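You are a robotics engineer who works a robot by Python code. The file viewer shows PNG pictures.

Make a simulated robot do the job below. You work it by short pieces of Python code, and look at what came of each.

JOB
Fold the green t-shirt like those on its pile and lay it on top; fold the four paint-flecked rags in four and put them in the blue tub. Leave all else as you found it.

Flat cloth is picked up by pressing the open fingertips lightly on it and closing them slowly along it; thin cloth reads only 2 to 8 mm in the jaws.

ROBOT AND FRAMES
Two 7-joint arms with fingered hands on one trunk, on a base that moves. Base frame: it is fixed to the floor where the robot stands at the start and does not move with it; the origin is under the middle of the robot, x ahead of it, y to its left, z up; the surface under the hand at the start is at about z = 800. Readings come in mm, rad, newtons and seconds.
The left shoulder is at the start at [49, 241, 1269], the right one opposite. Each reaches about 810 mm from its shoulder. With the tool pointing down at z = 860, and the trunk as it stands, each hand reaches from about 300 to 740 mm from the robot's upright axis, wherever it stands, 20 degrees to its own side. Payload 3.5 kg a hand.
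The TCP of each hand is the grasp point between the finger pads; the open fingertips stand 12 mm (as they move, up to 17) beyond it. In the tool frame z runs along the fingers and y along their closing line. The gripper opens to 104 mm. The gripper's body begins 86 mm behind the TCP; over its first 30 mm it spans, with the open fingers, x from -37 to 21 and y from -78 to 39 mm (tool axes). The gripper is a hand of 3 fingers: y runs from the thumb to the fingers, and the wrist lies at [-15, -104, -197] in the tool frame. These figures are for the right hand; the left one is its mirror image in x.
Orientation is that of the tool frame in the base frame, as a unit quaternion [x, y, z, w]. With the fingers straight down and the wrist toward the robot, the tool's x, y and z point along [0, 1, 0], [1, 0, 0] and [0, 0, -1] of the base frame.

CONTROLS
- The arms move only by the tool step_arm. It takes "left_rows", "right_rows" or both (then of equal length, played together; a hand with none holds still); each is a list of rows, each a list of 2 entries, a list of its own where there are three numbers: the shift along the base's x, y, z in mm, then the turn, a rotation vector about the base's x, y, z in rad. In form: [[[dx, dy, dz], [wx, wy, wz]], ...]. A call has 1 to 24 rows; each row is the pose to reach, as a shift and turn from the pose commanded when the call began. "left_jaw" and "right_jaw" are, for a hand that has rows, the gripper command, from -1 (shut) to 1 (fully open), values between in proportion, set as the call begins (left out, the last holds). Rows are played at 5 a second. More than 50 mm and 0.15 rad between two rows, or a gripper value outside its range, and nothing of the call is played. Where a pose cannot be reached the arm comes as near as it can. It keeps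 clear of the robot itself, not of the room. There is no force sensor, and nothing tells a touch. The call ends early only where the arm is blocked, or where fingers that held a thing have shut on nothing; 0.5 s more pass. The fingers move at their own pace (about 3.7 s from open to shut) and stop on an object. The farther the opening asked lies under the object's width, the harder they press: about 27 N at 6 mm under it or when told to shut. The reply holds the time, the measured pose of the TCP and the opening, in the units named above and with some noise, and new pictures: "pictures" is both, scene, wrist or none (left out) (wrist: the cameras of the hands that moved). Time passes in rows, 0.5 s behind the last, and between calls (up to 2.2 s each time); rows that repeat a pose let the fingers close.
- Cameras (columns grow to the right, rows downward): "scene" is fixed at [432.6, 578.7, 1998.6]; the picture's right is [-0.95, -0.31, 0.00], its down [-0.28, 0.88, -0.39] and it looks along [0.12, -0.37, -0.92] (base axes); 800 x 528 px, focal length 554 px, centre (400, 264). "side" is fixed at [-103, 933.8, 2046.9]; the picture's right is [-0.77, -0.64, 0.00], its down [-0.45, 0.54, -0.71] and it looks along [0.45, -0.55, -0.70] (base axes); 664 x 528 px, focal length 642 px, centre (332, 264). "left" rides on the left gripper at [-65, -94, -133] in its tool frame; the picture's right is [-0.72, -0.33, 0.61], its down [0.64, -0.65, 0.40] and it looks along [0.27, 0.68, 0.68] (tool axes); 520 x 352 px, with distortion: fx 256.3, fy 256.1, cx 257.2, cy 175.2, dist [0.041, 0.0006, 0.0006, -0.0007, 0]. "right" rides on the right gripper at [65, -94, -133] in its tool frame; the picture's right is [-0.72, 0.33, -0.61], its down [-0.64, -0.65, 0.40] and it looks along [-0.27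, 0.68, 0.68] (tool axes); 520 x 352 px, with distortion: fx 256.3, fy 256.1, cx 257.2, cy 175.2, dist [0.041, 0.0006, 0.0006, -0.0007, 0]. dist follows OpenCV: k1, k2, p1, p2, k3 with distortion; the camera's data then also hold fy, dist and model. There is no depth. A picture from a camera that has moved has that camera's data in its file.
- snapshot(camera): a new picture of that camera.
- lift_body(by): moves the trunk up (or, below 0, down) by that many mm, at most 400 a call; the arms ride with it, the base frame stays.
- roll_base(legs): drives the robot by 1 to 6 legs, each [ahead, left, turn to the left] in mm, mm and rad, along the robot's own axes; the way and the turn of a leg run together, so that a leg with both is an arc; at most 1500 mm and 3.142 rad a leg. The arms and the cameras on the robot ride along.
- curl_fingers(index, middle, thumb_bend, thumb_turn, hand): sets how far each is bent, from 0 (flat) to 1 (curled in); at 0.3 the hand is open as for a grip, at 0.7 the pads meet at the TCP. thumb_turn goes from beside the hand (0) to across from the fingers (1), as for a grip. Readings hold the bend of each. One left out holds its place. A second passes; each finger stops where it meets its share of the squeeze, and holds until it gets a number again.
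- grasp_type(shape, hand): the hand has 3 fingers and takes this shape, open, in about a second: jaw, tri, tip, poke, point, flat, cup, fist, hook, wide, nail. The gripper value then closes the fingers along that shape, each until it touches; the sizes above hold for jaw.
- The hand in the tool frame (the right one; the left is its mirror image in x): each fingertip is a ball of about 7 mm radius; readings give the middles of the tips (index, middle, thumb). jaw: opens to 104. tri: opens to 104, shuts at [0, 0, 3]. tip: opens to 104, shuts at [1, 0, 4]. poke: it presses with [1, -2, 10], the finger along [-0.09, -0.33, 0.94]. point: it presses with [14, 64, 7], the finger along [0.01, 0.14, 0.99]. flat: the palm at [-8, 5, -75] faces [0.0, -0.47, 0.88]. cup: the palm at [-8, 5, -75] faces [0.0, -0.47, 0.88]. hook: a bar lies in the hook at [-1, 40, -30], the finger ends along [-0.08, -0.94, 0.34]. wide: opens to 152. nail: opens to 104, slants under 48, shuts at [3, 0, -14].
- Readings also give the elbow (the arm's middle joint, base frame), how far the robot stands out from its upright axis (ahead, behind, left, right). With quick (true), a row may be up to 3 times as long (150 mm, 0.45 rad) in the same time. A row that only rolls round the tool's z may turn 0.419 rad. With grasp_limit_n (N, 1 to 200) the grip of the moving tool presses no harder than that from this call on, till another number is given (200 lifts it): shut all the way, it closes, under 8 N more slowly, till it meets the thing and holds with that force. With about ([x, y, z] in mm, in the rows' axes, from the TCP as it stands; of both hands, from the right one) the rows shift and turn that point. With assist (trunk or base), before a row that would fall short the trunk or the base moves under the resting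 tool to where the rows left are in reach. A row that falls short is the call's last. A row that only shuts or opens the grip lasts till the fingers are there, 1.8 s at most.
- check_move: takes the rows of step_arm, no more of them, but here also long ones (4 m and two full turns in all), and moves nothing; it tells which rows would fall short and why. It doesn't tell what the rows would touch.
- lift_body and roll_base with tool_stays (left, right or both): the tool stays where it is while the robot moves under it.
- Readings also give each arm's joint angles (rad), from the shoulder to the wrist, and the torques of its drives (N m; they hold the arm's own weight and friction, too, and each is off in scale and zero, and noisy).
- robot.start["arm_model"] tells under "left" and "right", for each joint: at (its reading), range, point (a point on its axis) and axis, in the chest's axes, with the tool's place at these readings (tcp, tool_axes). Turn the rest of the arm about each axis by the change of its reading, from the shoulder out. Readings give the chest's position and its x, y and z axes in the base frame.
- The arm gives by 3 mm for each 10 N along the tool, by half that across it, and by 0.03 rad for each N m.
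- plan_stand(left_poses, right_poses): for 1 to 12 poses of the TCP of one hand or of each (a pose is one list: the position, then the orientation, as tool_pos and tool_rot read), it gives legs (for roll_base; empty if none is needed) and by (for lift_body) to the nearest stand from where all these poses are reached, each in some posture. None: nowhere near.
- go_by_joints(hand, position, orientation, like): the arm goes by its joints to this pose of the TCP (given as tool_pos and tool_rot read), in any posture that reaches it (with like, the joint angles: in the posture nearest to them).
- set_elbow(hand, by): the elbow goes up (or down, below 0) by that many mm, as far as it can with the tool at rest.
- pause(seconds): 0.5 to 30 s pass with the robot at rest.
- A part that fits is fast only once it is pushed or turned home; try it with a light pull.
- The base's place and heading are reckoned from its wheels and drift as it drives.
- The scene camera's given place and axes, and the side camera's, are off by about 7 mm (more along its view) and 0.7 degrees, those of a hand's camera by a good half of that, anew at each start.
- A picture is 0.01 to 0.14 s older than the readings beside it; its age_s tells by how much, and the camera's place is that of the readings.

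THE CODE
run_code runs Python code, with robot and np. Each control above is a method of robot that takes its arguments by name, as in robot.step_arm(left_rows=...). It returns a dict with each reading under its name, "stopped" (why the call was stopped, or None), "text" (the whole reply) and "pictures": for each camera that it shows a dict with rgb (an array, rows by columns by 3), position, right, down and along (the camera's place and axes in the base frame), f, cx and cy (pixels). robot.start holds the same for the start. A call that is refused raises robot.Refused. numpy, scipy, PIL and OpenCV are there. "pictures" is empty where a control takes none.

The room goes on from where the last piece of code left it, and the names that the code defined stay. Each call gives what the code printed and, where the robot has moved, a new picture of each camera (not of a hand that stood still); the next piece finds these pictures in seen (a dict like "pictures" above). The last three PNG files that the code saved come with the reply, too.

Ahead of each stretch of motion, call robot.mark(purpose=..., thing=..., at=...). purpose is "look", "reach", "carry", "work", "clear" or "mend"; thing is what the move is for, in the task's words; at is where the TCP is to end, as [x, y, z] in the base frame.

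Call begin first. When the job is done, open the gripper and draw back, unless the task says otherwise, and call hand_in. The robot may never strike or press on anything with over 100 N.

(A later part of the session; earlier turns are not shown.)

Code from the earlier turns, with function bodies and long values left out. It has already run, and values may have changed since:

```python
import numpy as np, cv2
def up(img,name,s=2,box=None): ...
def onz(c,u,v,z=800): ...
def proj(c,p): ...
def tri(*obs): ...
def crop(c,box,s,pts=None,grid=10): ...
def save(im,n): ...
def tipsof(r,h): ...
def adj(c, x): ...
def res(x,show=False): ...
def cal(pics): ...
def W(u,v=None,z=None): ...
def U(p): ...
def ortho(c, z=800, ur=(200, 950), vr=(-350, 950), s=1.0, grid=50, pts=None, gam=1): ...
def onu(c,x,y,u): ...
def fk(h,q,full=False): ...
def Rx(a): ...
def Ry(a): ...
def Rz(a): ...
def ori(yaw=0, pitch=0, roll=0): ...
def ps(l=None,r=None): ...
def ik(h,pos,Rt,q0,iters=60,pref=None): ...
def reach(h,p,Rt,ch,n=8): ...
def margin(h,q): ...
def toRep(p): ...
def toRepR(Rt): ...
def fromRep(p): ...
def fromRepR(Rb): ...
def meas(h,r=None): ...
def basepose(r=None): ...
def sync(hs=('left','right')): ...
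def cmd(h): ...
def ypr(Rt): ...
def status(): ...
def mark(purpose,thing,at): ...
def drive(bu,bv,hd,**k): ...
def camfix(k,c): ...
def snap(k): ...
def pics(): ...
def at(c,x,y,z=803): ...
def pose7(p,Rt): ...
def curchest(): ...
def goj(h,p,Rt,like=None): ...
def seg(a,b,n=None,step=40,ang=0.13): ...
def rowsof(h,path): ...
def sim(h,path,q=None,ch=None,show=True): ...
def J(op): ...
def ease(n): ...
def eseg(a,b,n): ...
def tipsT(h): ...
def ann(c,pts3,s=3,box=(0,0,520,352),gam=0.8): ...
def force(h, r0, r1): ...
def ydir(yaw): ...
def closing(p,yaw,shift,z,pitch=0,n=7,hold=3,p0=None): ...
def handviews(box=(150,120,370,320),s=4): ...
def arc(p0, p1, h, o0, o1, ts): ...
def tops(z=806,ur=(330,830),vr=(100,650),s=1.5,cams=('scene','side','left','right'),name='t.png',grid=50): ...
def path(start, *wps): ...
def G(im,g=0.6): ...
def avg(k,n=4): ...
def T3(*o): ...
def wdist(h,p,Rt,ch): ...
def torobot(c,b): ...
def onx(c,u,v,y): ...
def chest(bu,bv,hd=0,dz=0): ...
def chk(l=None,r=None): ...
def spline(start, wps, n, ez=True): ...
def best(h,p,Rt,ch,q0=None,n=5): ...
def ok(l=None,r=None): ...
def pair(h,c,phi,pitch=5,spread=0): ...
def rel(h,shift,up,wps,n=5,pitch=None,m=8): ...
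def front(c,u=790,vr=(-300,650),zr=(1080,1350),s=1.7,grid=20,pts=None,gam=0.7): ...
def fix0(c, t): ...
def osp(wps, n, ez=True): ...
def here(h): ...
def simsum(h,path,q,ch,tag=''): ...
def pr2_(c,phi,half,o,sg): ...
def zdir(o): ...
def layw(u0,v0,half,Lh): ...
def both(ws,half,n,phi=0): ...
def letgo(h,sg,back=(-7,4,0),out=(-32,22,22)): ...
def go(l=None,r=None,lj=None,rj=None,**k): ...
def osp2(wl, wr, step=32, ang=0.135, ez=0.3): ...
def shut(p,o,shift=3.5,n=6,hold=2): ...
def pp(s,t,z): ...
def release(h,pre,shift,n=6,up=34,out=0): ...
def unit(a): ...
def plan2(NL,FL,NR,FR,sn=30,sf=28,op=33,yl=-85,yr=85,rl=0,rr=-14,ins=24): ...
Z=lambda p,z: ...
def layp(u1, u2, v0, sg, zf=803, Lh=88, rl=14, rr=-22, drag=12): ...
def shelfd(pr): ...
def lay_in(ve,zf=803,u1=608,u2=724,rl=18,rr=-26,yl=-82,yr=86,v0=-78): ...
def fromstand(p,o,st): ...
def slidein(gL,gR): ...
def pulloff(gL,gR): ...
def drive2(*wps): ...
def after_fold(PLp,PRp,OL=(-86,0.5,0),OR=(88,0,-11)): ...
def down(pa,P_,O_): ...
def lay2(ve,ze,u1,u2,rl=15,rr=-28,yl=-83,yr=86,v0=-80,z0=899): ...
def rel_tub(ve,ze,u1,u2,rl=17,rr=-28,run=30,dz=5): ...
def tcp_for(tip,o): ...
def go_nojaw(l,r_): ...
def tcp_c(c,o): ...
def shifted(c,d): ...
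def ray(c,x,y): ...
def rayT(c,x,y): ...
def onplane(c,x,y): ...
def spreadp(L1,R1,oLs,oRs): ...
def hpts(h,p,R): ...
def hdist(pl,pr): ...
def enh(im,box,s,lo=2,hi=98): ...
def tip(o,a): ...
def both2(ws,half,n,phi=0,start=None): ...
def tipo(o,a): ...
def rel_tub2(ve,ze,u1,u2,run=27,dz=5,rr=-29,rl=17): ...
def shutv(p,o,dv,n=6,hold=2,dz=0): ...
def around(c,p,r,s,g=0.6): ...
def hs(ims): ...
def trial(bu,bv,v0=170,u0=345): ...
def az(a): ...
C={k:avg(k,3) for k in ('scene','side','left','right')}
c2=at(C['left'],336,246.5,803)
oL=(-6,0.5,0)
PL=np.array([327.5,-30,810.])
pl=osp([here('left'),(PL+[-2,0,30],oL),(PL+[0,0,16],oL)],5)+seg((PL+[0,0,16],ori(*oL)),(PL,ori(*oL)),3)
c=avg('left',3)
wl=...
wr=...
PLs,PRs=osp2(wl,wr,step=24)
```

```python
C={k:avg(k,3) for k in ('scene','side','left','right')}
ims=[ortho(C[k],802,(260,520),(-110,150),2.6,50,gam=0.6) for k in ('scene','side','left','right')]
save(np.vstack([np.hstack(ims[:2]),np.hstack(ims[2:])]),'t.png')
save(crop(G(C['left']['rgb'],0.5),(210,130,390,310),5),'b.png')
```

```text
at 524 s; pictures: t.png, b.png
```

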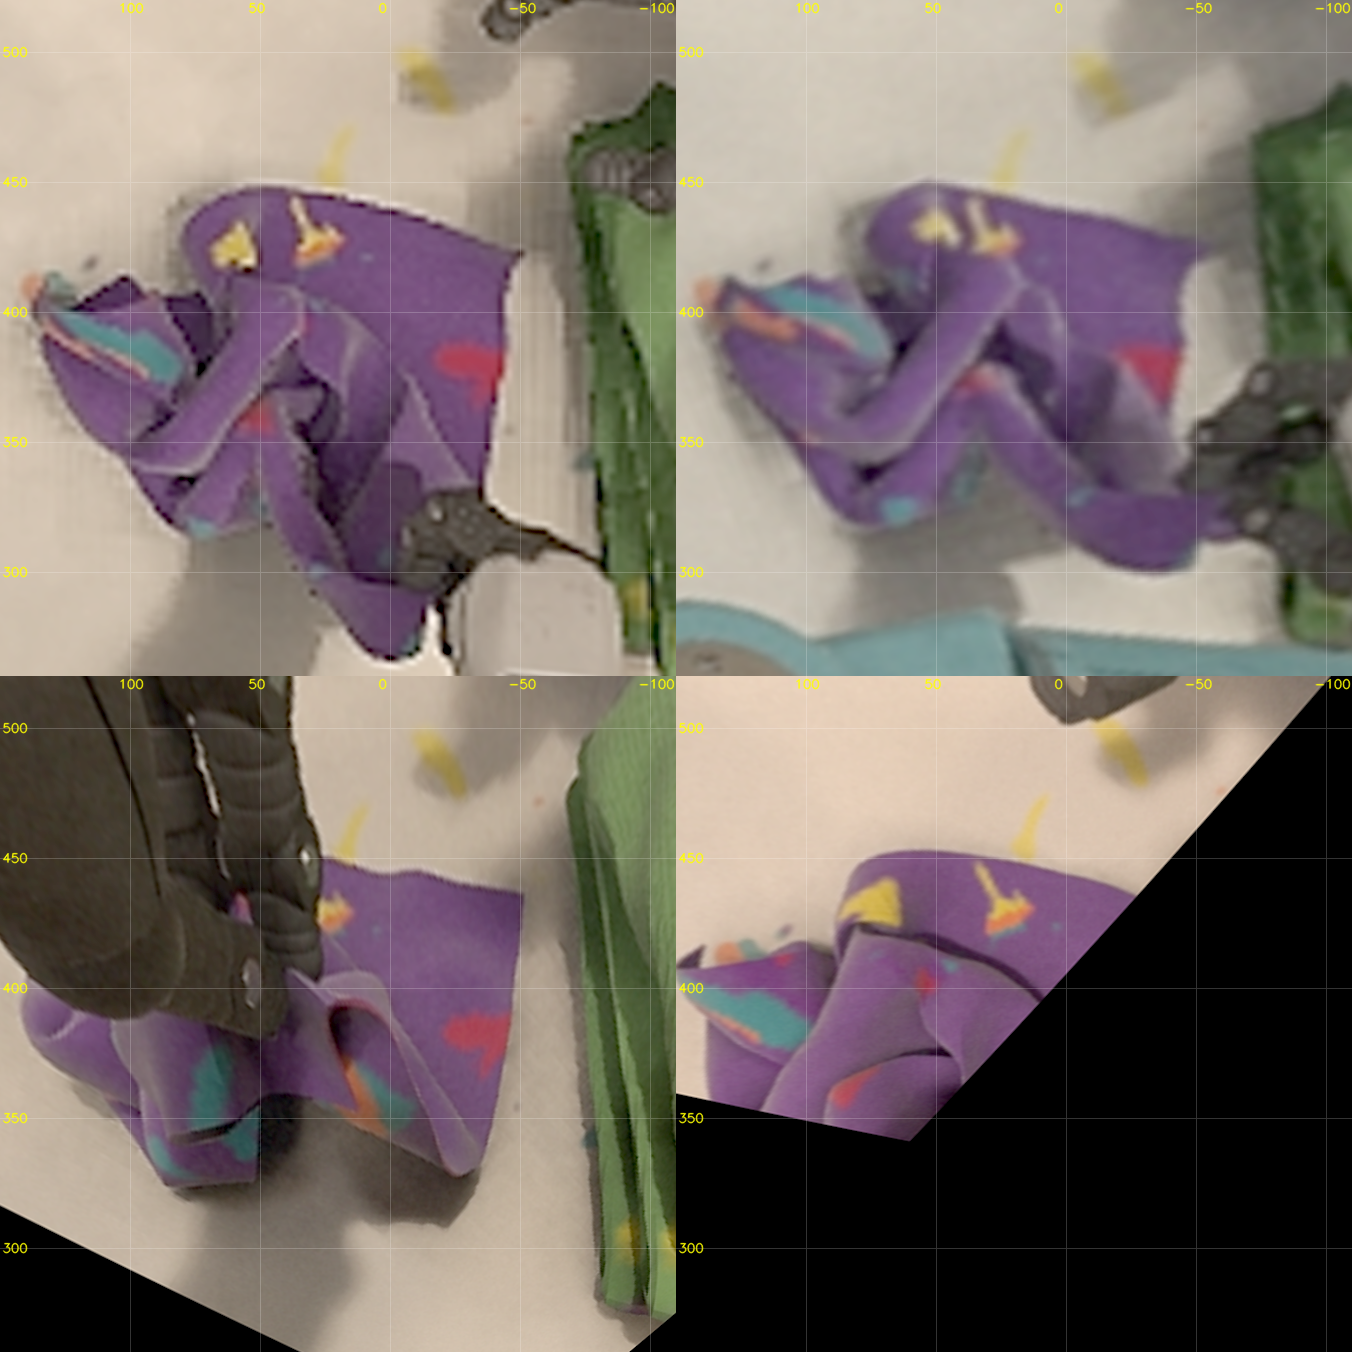

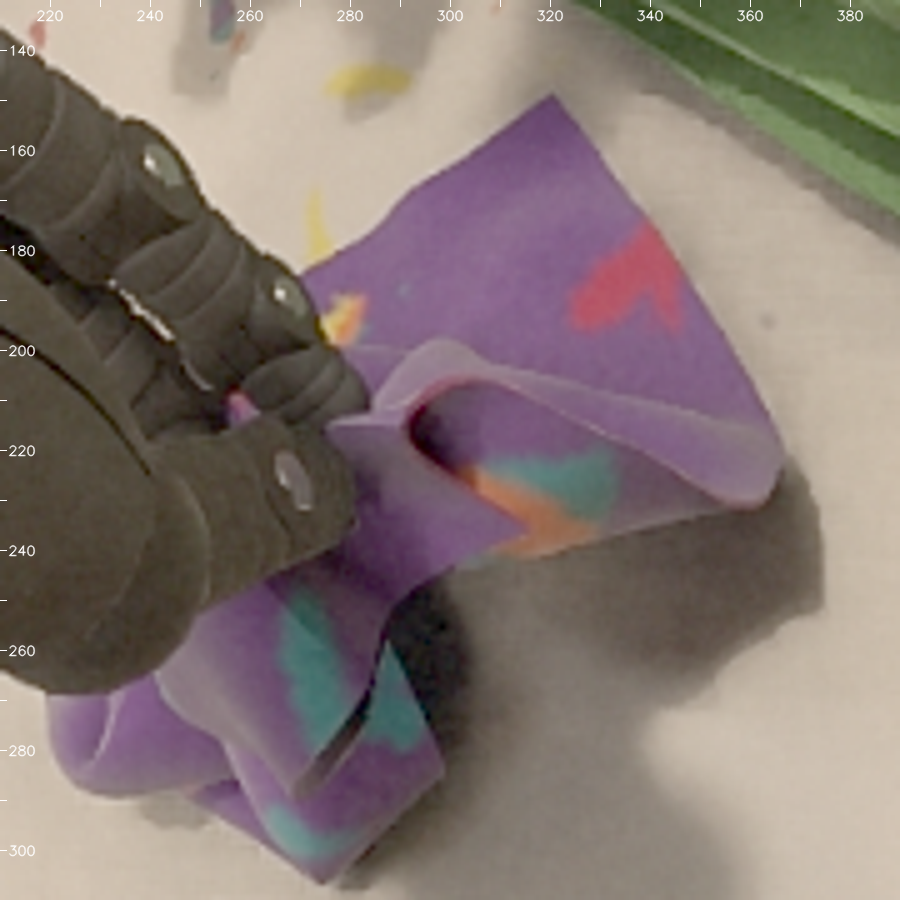

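```python
oR=(78,-0.5,-3);PR=np.array([413,-13,810.])
print((PR+np.array([[6,24,5],[-11,24,5],[0,-25,4]])@ori(*oR).T).round(1),hpts('right',PR,ori(*oR)).round())
pr=osp2(None,[here('right'),([455,-8,900],(58,0,9)),(PR+[4,2,48],(76,-0.5,-2)),(PR+[0,0,16],oR)],step=20)[1]
pr+=seg(pr[-1],(PR,ori(*oR)),3)
print(len(pr),hdist([cmd('left')],pr));simsum('right',pr,None,curchest())
if ok(r=pr):
    mark('mend','purple rag, far corner',PR)
    go(r=pr,rj=35);status();print(tipsT('right').round(1))
C={k:avg(k,3) for k in ('left','right')}
save(np.hstack([crop(G(C['left']['rgb'],0.5),(210,80,390,260),4.2),crop(G(C['right']['rgb'],0.6),(140,140,320,320),4.2)]),'b.png')
```

```text
[[412.4  11.6 804.5]
 [429.    8.1 805.4]
 [408.  -37.5 806.2]] [[ 413.  -13.  810.]
 [ 419.   16.  815.]
 [ 407.  -42.  815.]
 [ 420.   32.  860.]
 [ 402.  -51.  870.]
 [ 406.  -21.  910.]
 [ 402.  -66.  956.]
 [ 396. -114. 1008.]
 [ 323.  -89.  940.]]
15 [115, 111, 108, 104, 101, 96, 87, 74, 58, 53, 54, 58, 61, 62, 62]
 right err 0 margin 0.77 at 0 / 15 [ 1.58  0.55 -1.67  1.09  2.09 -0.76 -0.13] end [ 1.4   0.58 -1.72  1.32  1.87 -0.69 -0.88] elbow zmin [ 194. -277. 1113.]
t 528.0 stopped: None base [-127.4  103.4   -0.7] chest [ -80.  106. 1199.] bow 7.6
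  left [321.8  12.1 902.3] [-4.   3.2 -0.1] cmd [322.   11.7 902.4] open 0.8 q [ 1.24 -0.01 -1.48  1.72  0.41 -1.71  1.5 ] elb [ 212.  314. 1065.]
  right [413.  -12.5 812.5] [78.1 -0.3 -3.2] cmd [413. -13. 810.] open 35.8 q [ 1.4   0.58 -1.72  1.32  1.87 -0.69 -0.88] elb [ 194. -278. 1113.]
[[412.   12.6 808.2]
 [428.6   9.1 808.7]
 [408.2 -37.1 809.9]]
at 528 s; pictures: scene, right, side, b.png
```

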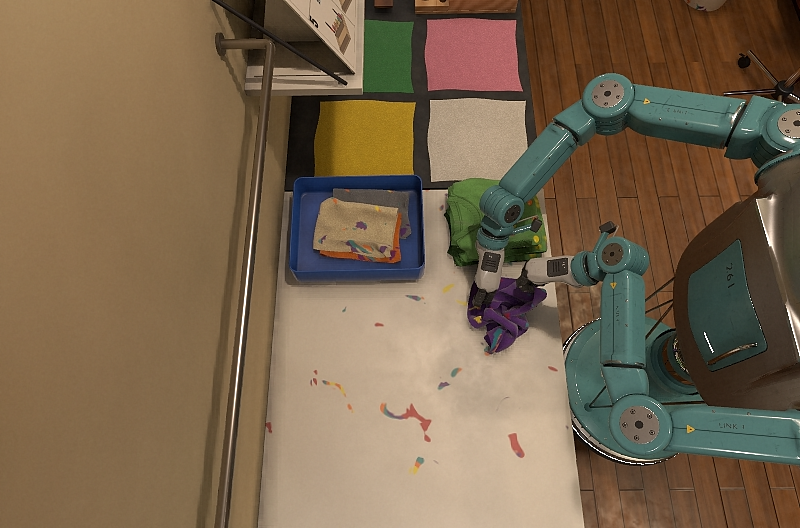

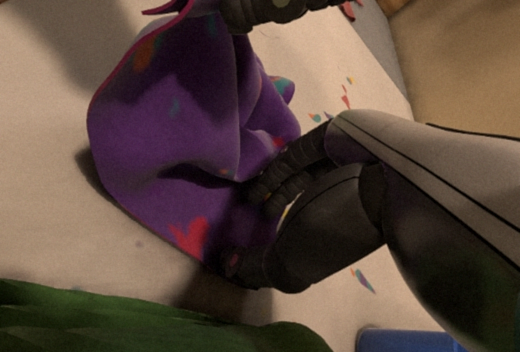

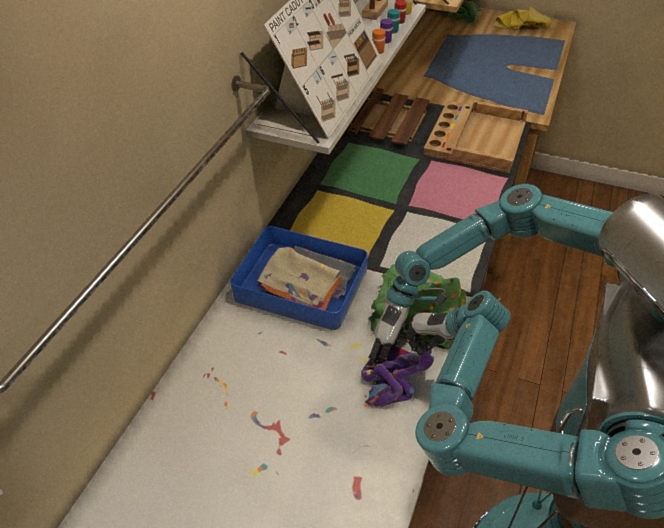

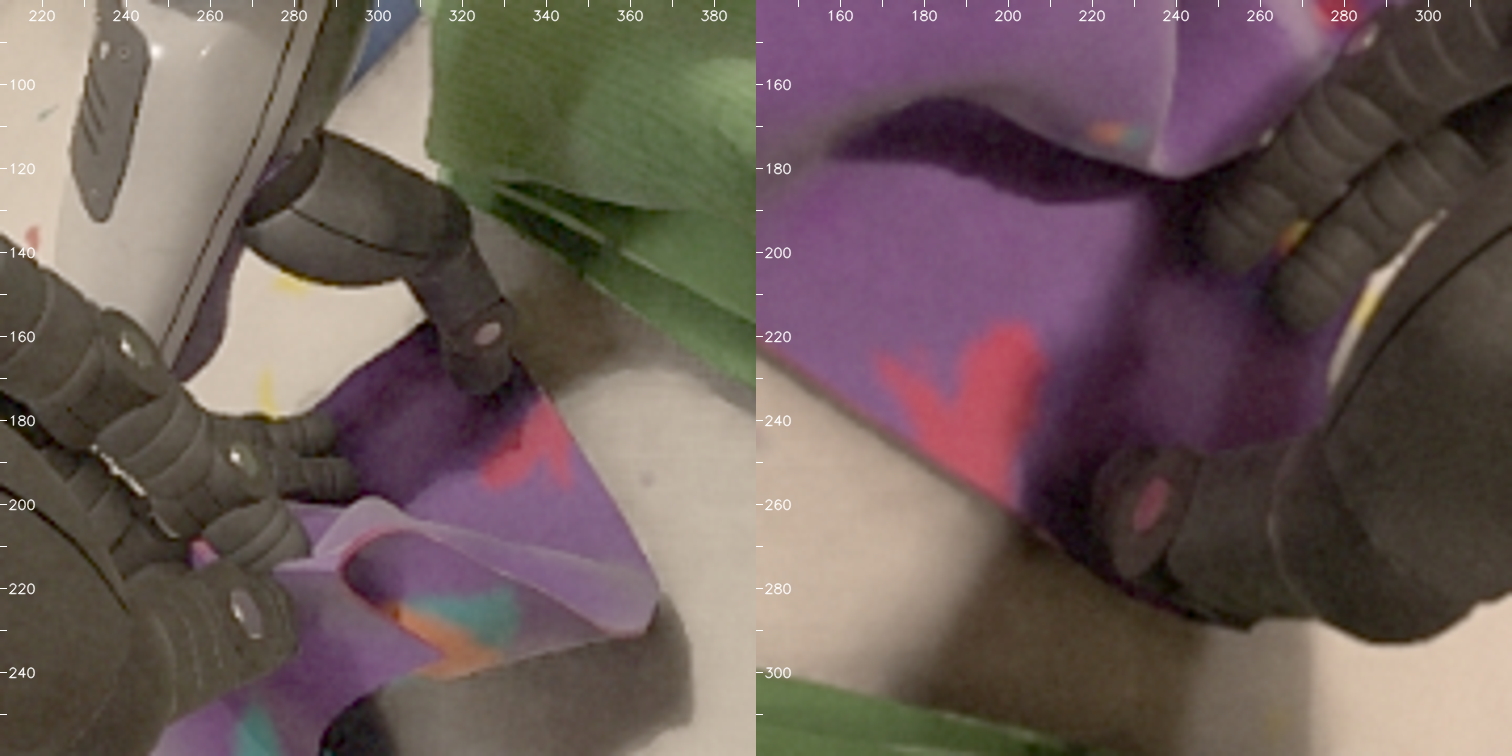

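```python
go(r=[(PR+[0,0,-0.5],ori(*oR))]*9,rj=0);status();print(tipsT('right').round(1))
C={k:avg(k,3) for k in ('left','right')}
save(np.hstack([crop(G(C['left']['rgb'],0.5),(210,80,390,260),4.2),crop(G(C['right']['rgb'],0.55),(140,140,320,320),4.2)]),'b.png')
```

```text
t 531.9 stopped: None base [-127.4  103.4   -0.7] chest [ -80.  106. 1199.] bow 7.6
  left [322.   12.2 902.4] [-4.   3.2 -0.1] cmd [322.   11.7 902.4] open 0.8 q [ 1.24 -0.01 -1.48  1.72  0.41 -1.71  1.5 ] elb [ 212.  314. 1065.]
  right [414.2 -12.7 812.9] [78.  -0.2 -3.4] cmd [413.  -13.  809.5] open 0.0 q [ 1.4   0.58 -1.72  1.32  1.86 -0.68 -0.88] elb [ 194. -278. 1114.]
[[409.4  -8.4 809.2]
 [424.2 -13.3 808. ]
 [412.7 -22.6 809.7]]
at 532 s; pictures: scene, right, side, b.png
```

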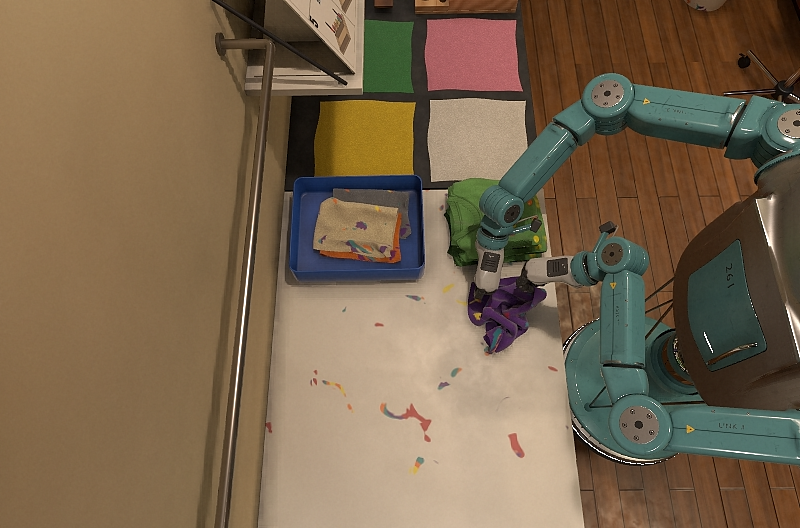

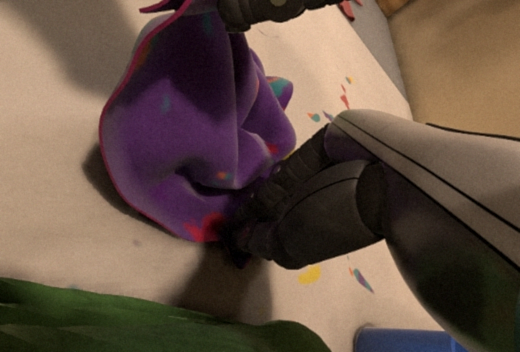

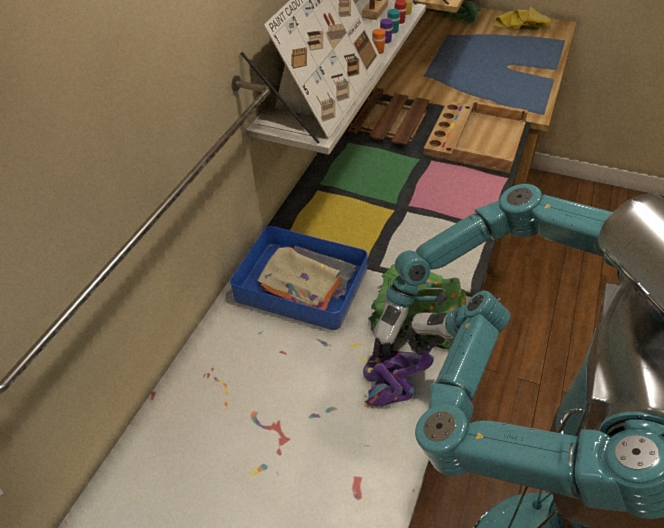

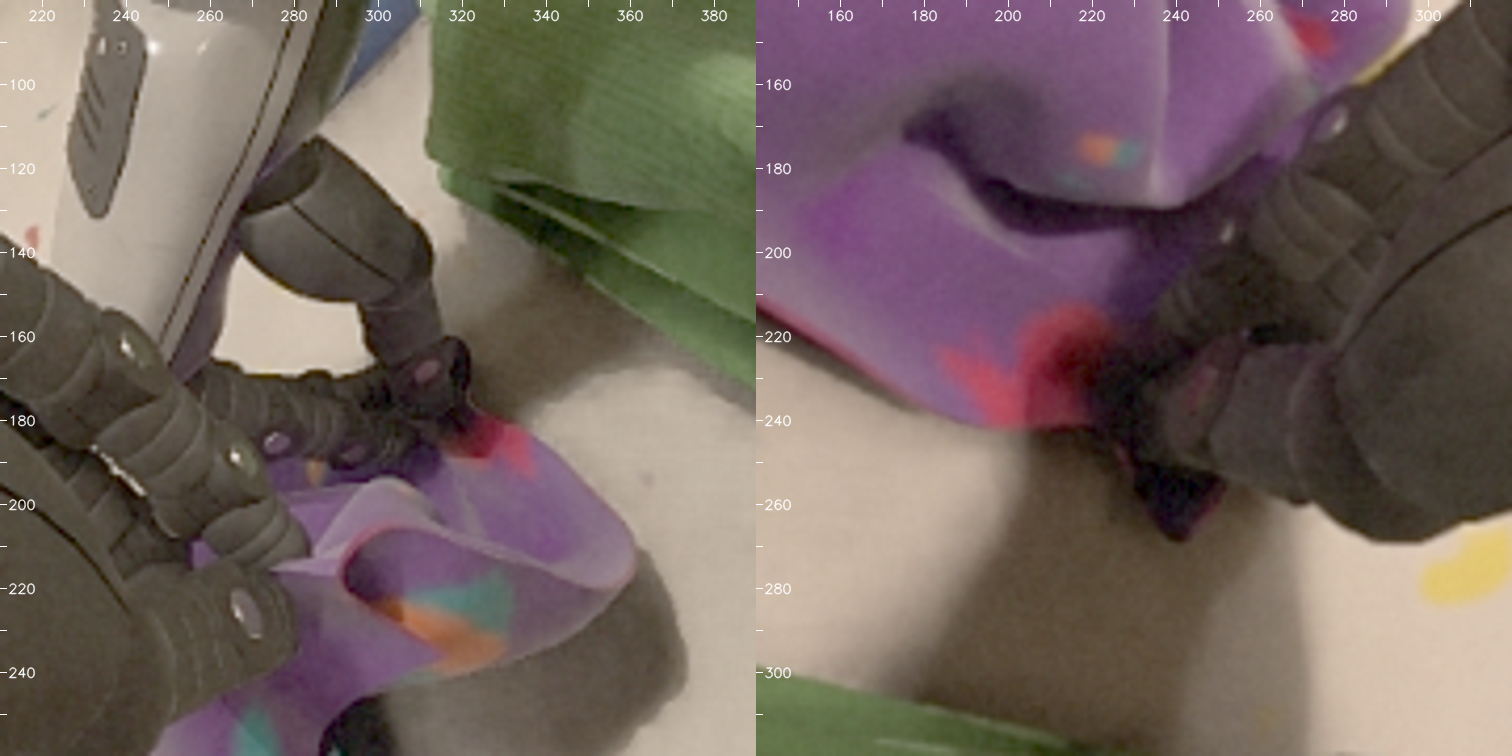

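```python
wl=[here('left'),([312,55,935],(-16,2,0)),([310,130,1000],(-35,1,0)),([325,215,1070],(-55,0,0)),([340,262,1120],(-70,0,0))]
wr=[here('right'),([420,-3,868],(70,0,0)),([415,30,955],(48,0,7)),([380,65,1050],(20,-2,14)),([340,84,1120],(-5,-3,20))]
PLs,PRs=osp2(wl,wr,step=24)
print(len(PLs),hdist(PLs,PRs),[round(np.linalg.norm(a[0]-b[0])) for a,b in zip(PLs,PRs)],ok(l=PLs,r=PRs))
simsum('left',PLs,None,curchest());simsum('right',PRs,None,curchest())
mark('work','purple rag, spread by two corners',PRs[-1][0])
go(l=PLs[:4],r=PRs[:4]);status()
C={k:avg(k,3) for k in ('left','right')}
save(np.hstack([crop(G(C['left']['rgb'],0.5),(180,60,400,280),3.5),crop(G(C['right']['rgb'],0.55),(120,120,340,340),3.5)]),'b.png')
```

```text
14 [72, 80, 87, 95, 103, 111, 120, 126, 129, 132, 135, 139, 141, 145] [134, 137, 140, 143, 146, 150, 154, 156, 157, 160, 164, 168, 173, 178] True
 left err 0 margin 0.31 at 0 / 14 [ 1.26  0.06 -1.47  1.81  0.45 -1.69  1.45] end [ 1.57  0.84 -0.98  1.84  1.76 -1.44 -0.2 ] elbow zmin [ 216.  333. 1069.]
 right err 0 margin 0.46 at 13 / 14 [ 2.25  0.52 -1.79  2.05  1.38 -1.15  1.85] end [ 2.25  0.52 -1.79  2.05  1.38 -1.15  1.85] elbow zmin [ 195. -279. 1123.]
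t 533.2 stopped: None base [-127.4  103.4   -0.7] chest [ -79.  105. 1198.] bow 7.7
  left [310.3  78.9 955.3] [-22.3   1.5  -0. ] cmd [310.9  78.8 955. ] open 0.8 q [ 1.33  0.3  -1.37  2.06  0.65 -1.59  1.22] elb [ 221.  409. 1093.]
  right [418.9   6.  896.5] [64.  -0.   2.3] cmd [419.4   5.9 896.7] open 0.0 q [ 1.62  0.61 -1.78  1.48  1.78 -0.7  -0.37] elb [ 200. -287. 1167.]
at 534 s; pictures: scene, right, left, side, b.png
```

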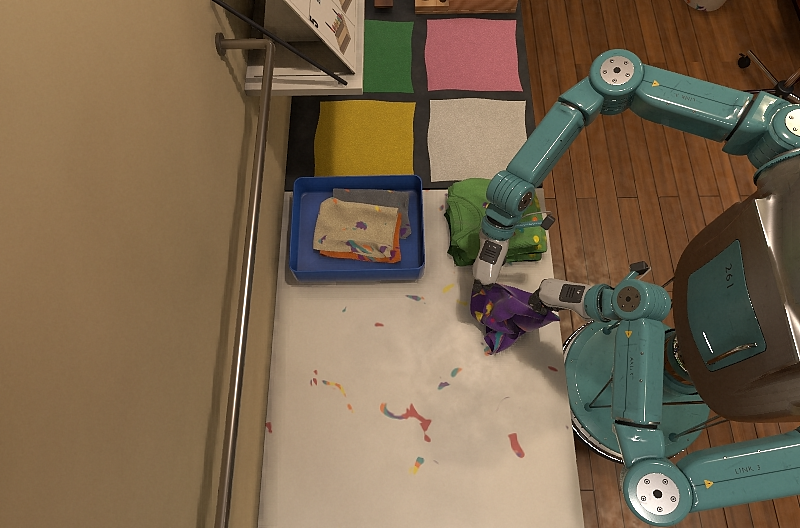

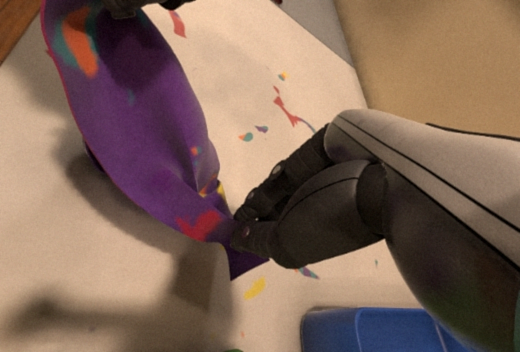

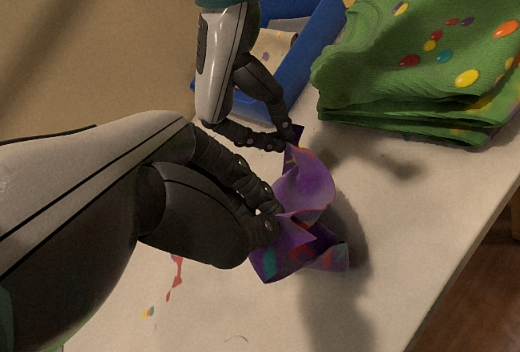

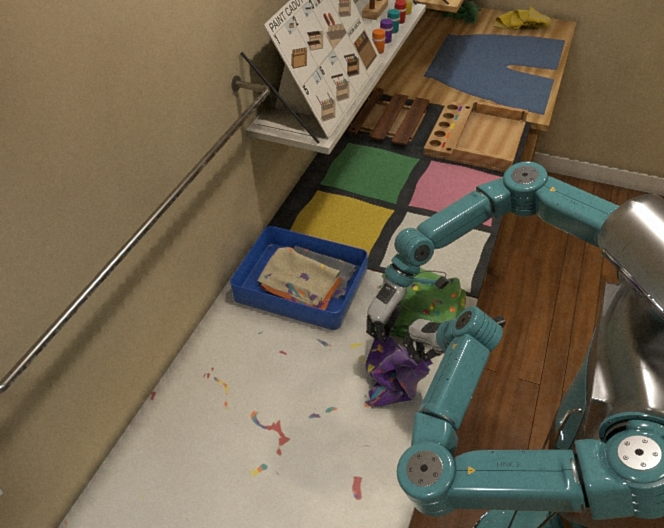

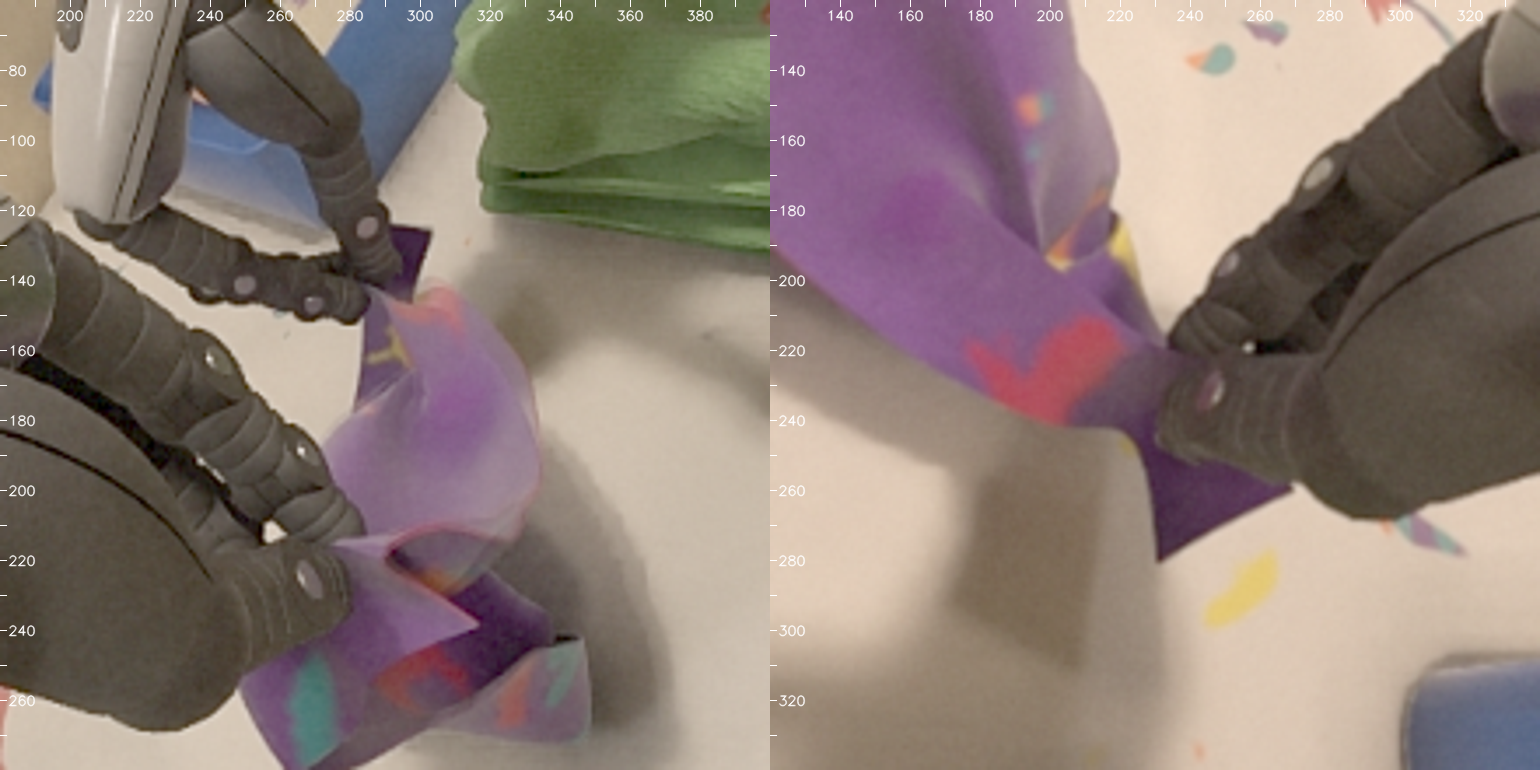

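```python
pl=[x for x in PLs[4:]];pr=[x for x in PRs[4:]]
pl=osp([here('left')]+wl[2:],14);pr=osp([here('right')]+wr[2:],14)
print([round(np.linalg.norm(a[0]-b[0])) for a,b in zip(pl,pr)],hdist(pl,pr))
if ok(l=pl,r=pr) and max(np.linalg.norm(a[0]-b[0]) for a,b in zip(pl,pr))<182:
    go(l=pl,r=pr);status()
C={k:snap(k) for k in ('scene','side','left','right')}
save(np.vstack([cv2.resize(G(C[k]['rgb'],0.7),None,fx=2,fy=2,interpolation=cv2.INTER_CUBIC) for k in ('left','right')]),'a.png')
```

```text
[144, 144, 145, 146, 147, 147, 148, 150, 154, 158, 163, 169, 174, 178] [97, 101, 105, 111, 116, 119, 119, 121, 125, 128, 132, 137, 141, 145]
t 537.3 stopped: None base [-127.4  103.4   -0.6] chest [ -79.  106. 1199.] bow 7.6
  left [ 339.4  261.3 1120.4] [-69.9   0.3   0.1] cmd [ 340.  262. 1120.] open 0.8 q [ 1.55  0.83 -0.95  1.85  1.75 -1.45 -0.19] elb [ 162.  553. 1180.]
  right [ 339.4   85.4 1119.7] [-4.8 -3.1 20.1] cmd [ 340.   84. 1120.] open 0.0 q [ 2.24  0.52 -1.78  2.06  1.37 -1.16  1.85] elb [ 179. -261. 1333.]
at 538 s; pictures: scene, right, left, side, a.png
```

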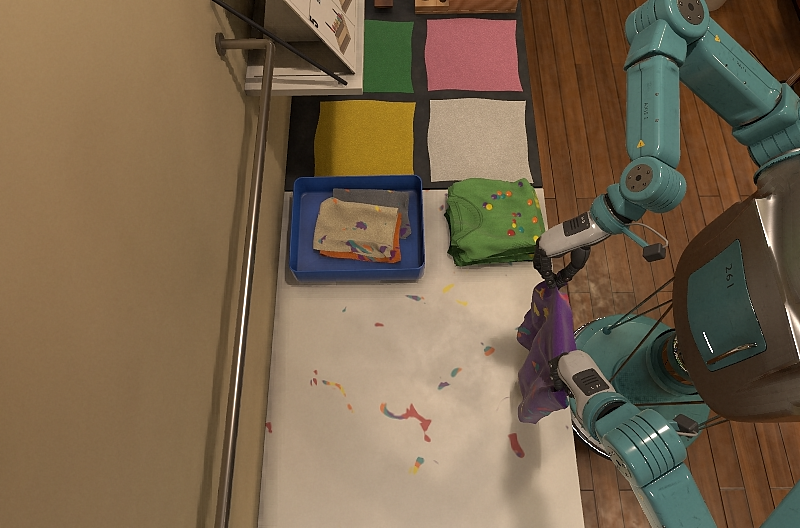

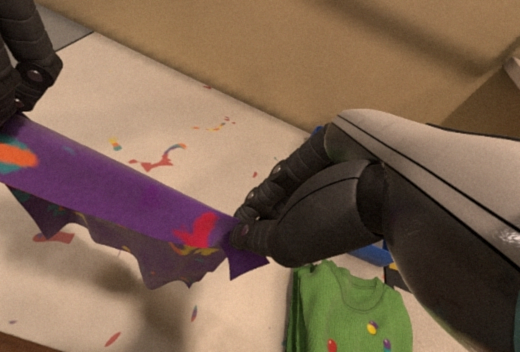

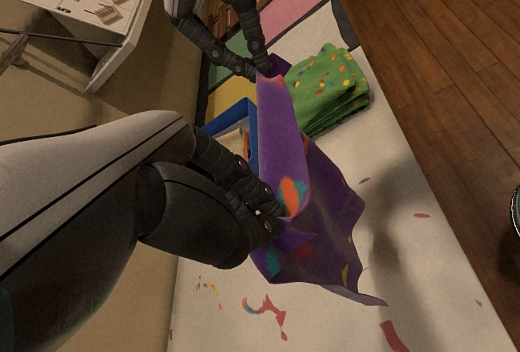

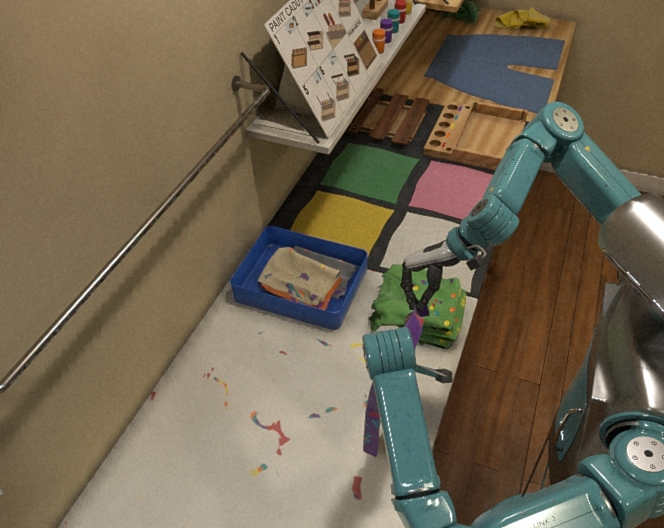

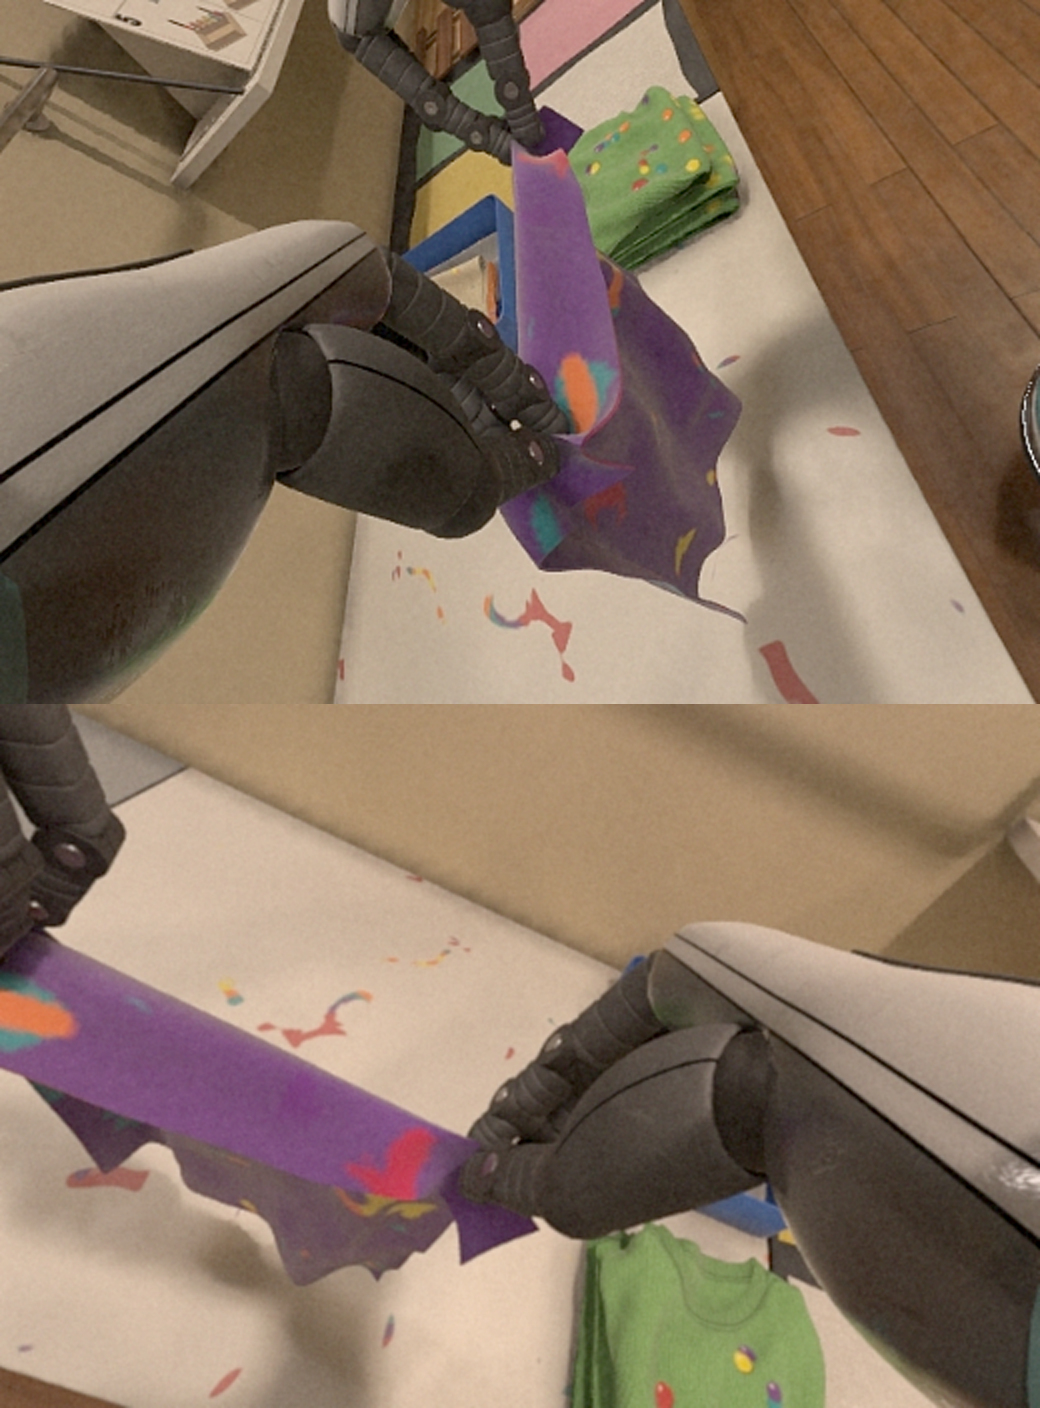

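```python
C={k:snap(k) for k in ('scene','side','left','right')}
a=crop(G(C['scene']['rgb'],0.6),(495,270,595,440),4.5)
b=crop(G(C['side']['rgb'],0.6),(345,300,445,470),4.5)
c=crop(G(C['left']['rgb'],0.6),(290,150,410,320),4.5)
save(np.hstack([a,b,c]),'a.png')
save(crop(G(C['right']['rgb'],0.6),(0,170,280,320),4.5),'b.png')
```

```text
at 540 s; pictures: a.png, b.png
```

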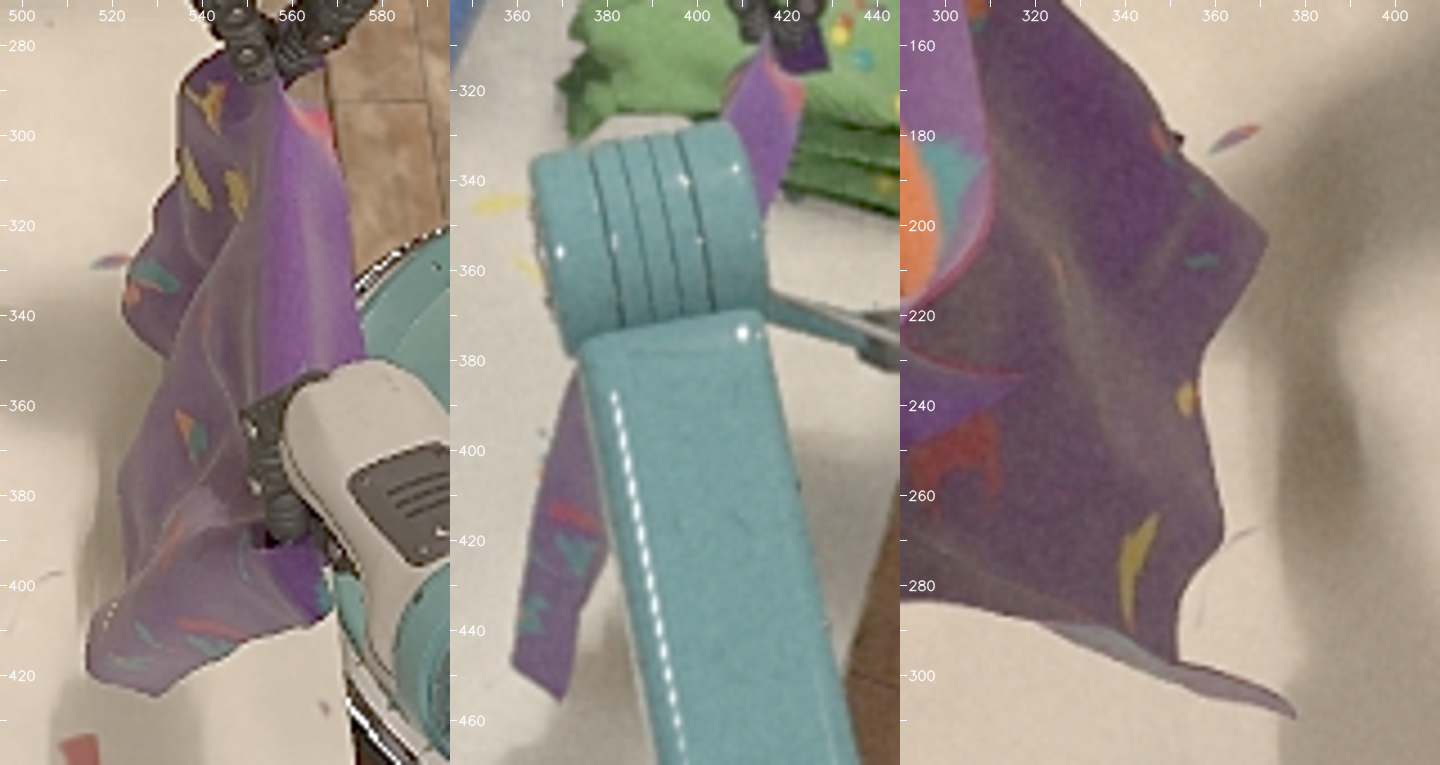

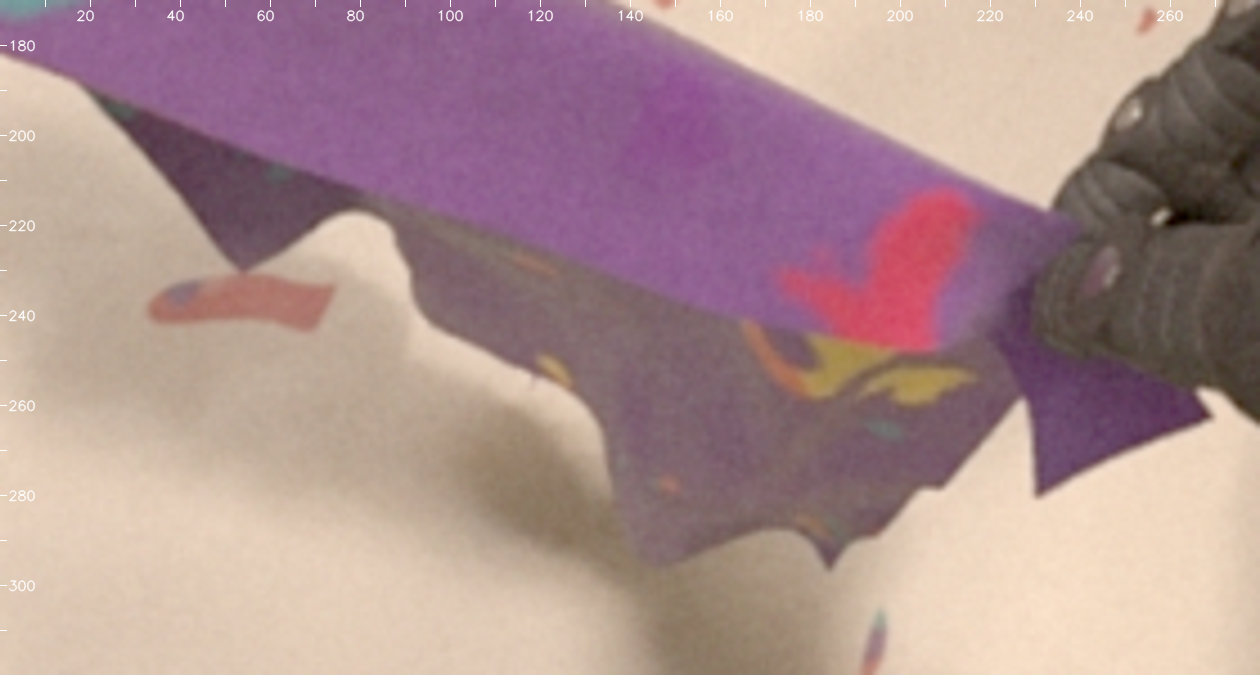

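```python
S_,D_,L_,R_=C['scene'],C['side'],C['left'],C['right']
print('LL',T3((S_,530,424.5),(D_,370,455),(L_,378,309.5),(R_,54,230)))
print('bump',T3((L_,371.5,203),(R_,146,296)))
print('LR',T3((L_,353,180),(R_,184.5,296.5)))
print('yellow hem',T3((L_,353.5,238.5),(R_,123,252)))
print('bump2',T3((L_,361.5,269),(R_,95,240)))
print('dip',T3((L_,351,297),(R_,79,216.5),(S_,514,417),(D_,359,447)))
print('heart top',T3((R_,208,247),(L_,283,76)))
```

```text
LL (array([349.7, 294.3, 883.5]), [2.4, 0.6, 1.4, 2.3])
bump (array([323.1, 149.8, 854. ]), [0.2, 0.2])
LR (array([339.1, 101.2, 855.6]), [0.0, 0.0])
yellow hem (array([357.7, 203.7, 878.2]), [0.1, 0.1])
bump2 (array([359.5, 245.2, 875.3]), [0.2, 0.2])
dip (array([378. , 280.6, 880.7]), [4.2, 1.0, 1.4, 4.1])
heart top (array([ 318.1,  102.9, 1104.1]), [1.7, 1.7])
at 540 s; pictures: none, as the robot has not moved
```

```python
u0=312;zt=1052
cs=[(u0-6,zt+20),(u0+28,zt-24),(u0+95,zt-92),(u0+165,zt-140)]
wl=[here('left')]+[([u,264,z-dz],o) for (u,z),o,dz in zip(cs,[(-70,0,0),(-71,0,0),(-72,0,0),(-73,0,0)],(9,10,8,5))]
wr=[here('right')]+[([u,87,z+dz],o) for (u,z),o,dz in zip(cs,[(-5,-3,20),(-5,-5,19),(-5,-4,17),(-5,0,14)],(9,10,8,5))]
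pl=osp(wl,22);pr=osp(wr,22)
ql=simsum('left',pl,None,curchest());qr=simsum('right',pr,None,curchest())
print([round(np.linalg.norm(a[0]-b[0])) for a,b in zip(pl,pr)])
if ok(l=pl,r=pr):
    mark('work','purple rag, lay down for first fold',wr[-1][0])
    go(l=pl,r=pr);status()
C=tops(803,(260,580),(0,380),1.8)
```

```text
left err 0 margin 0.46 at 5 / 22 [ 1.4   0.95 -0.98  2.06  1.68 -1.32 -0.16] end [ 1.3   0.51 -1.09  1.07  1.62 -1.19 -0.89] elbow zmin [ 197.  478. 1100.]
 right err 0 margin 0.3 at 4 / 22 [ 2.21  0.51 -1.82  2.21  1.24 -1.17  2.04] end [ 1.81  0.26 -2.04  1.47  0.99 -0.84  1.74] elbow zmin [ 238. -188. 1215.]
[178, 177, 177, 177, 177, 177, 177, 178, 178, 177, 177, 177, 177, 177, 177, 177, 177, 177, 177, 177, 177, 177]
t 545.1 stopped: None base [-127.4  103.4   -0.6] chest [ -79.  106. 1199.] bow 7.6
  left [476.6 263.7 908.1] [-73.2   0.2  -0.3] cmd [477. 264. 907.] open 0.8 q [ 1.3   0.51 -1.08  1.07  1.62 -1.2  -0.89] elb [ 200.  470. 1100.]
  right [476.6  89.3 917.5] [-5.  -0.  14.2] cmd [477.  87. 917.] open 0.0 q [ 1.82  0.25 -2.05  1.47  0.99 -0.84  1.76] elb [ 238. -185. 1217.]
at 546 s; pictures: scene, right, left, side, t.png
```

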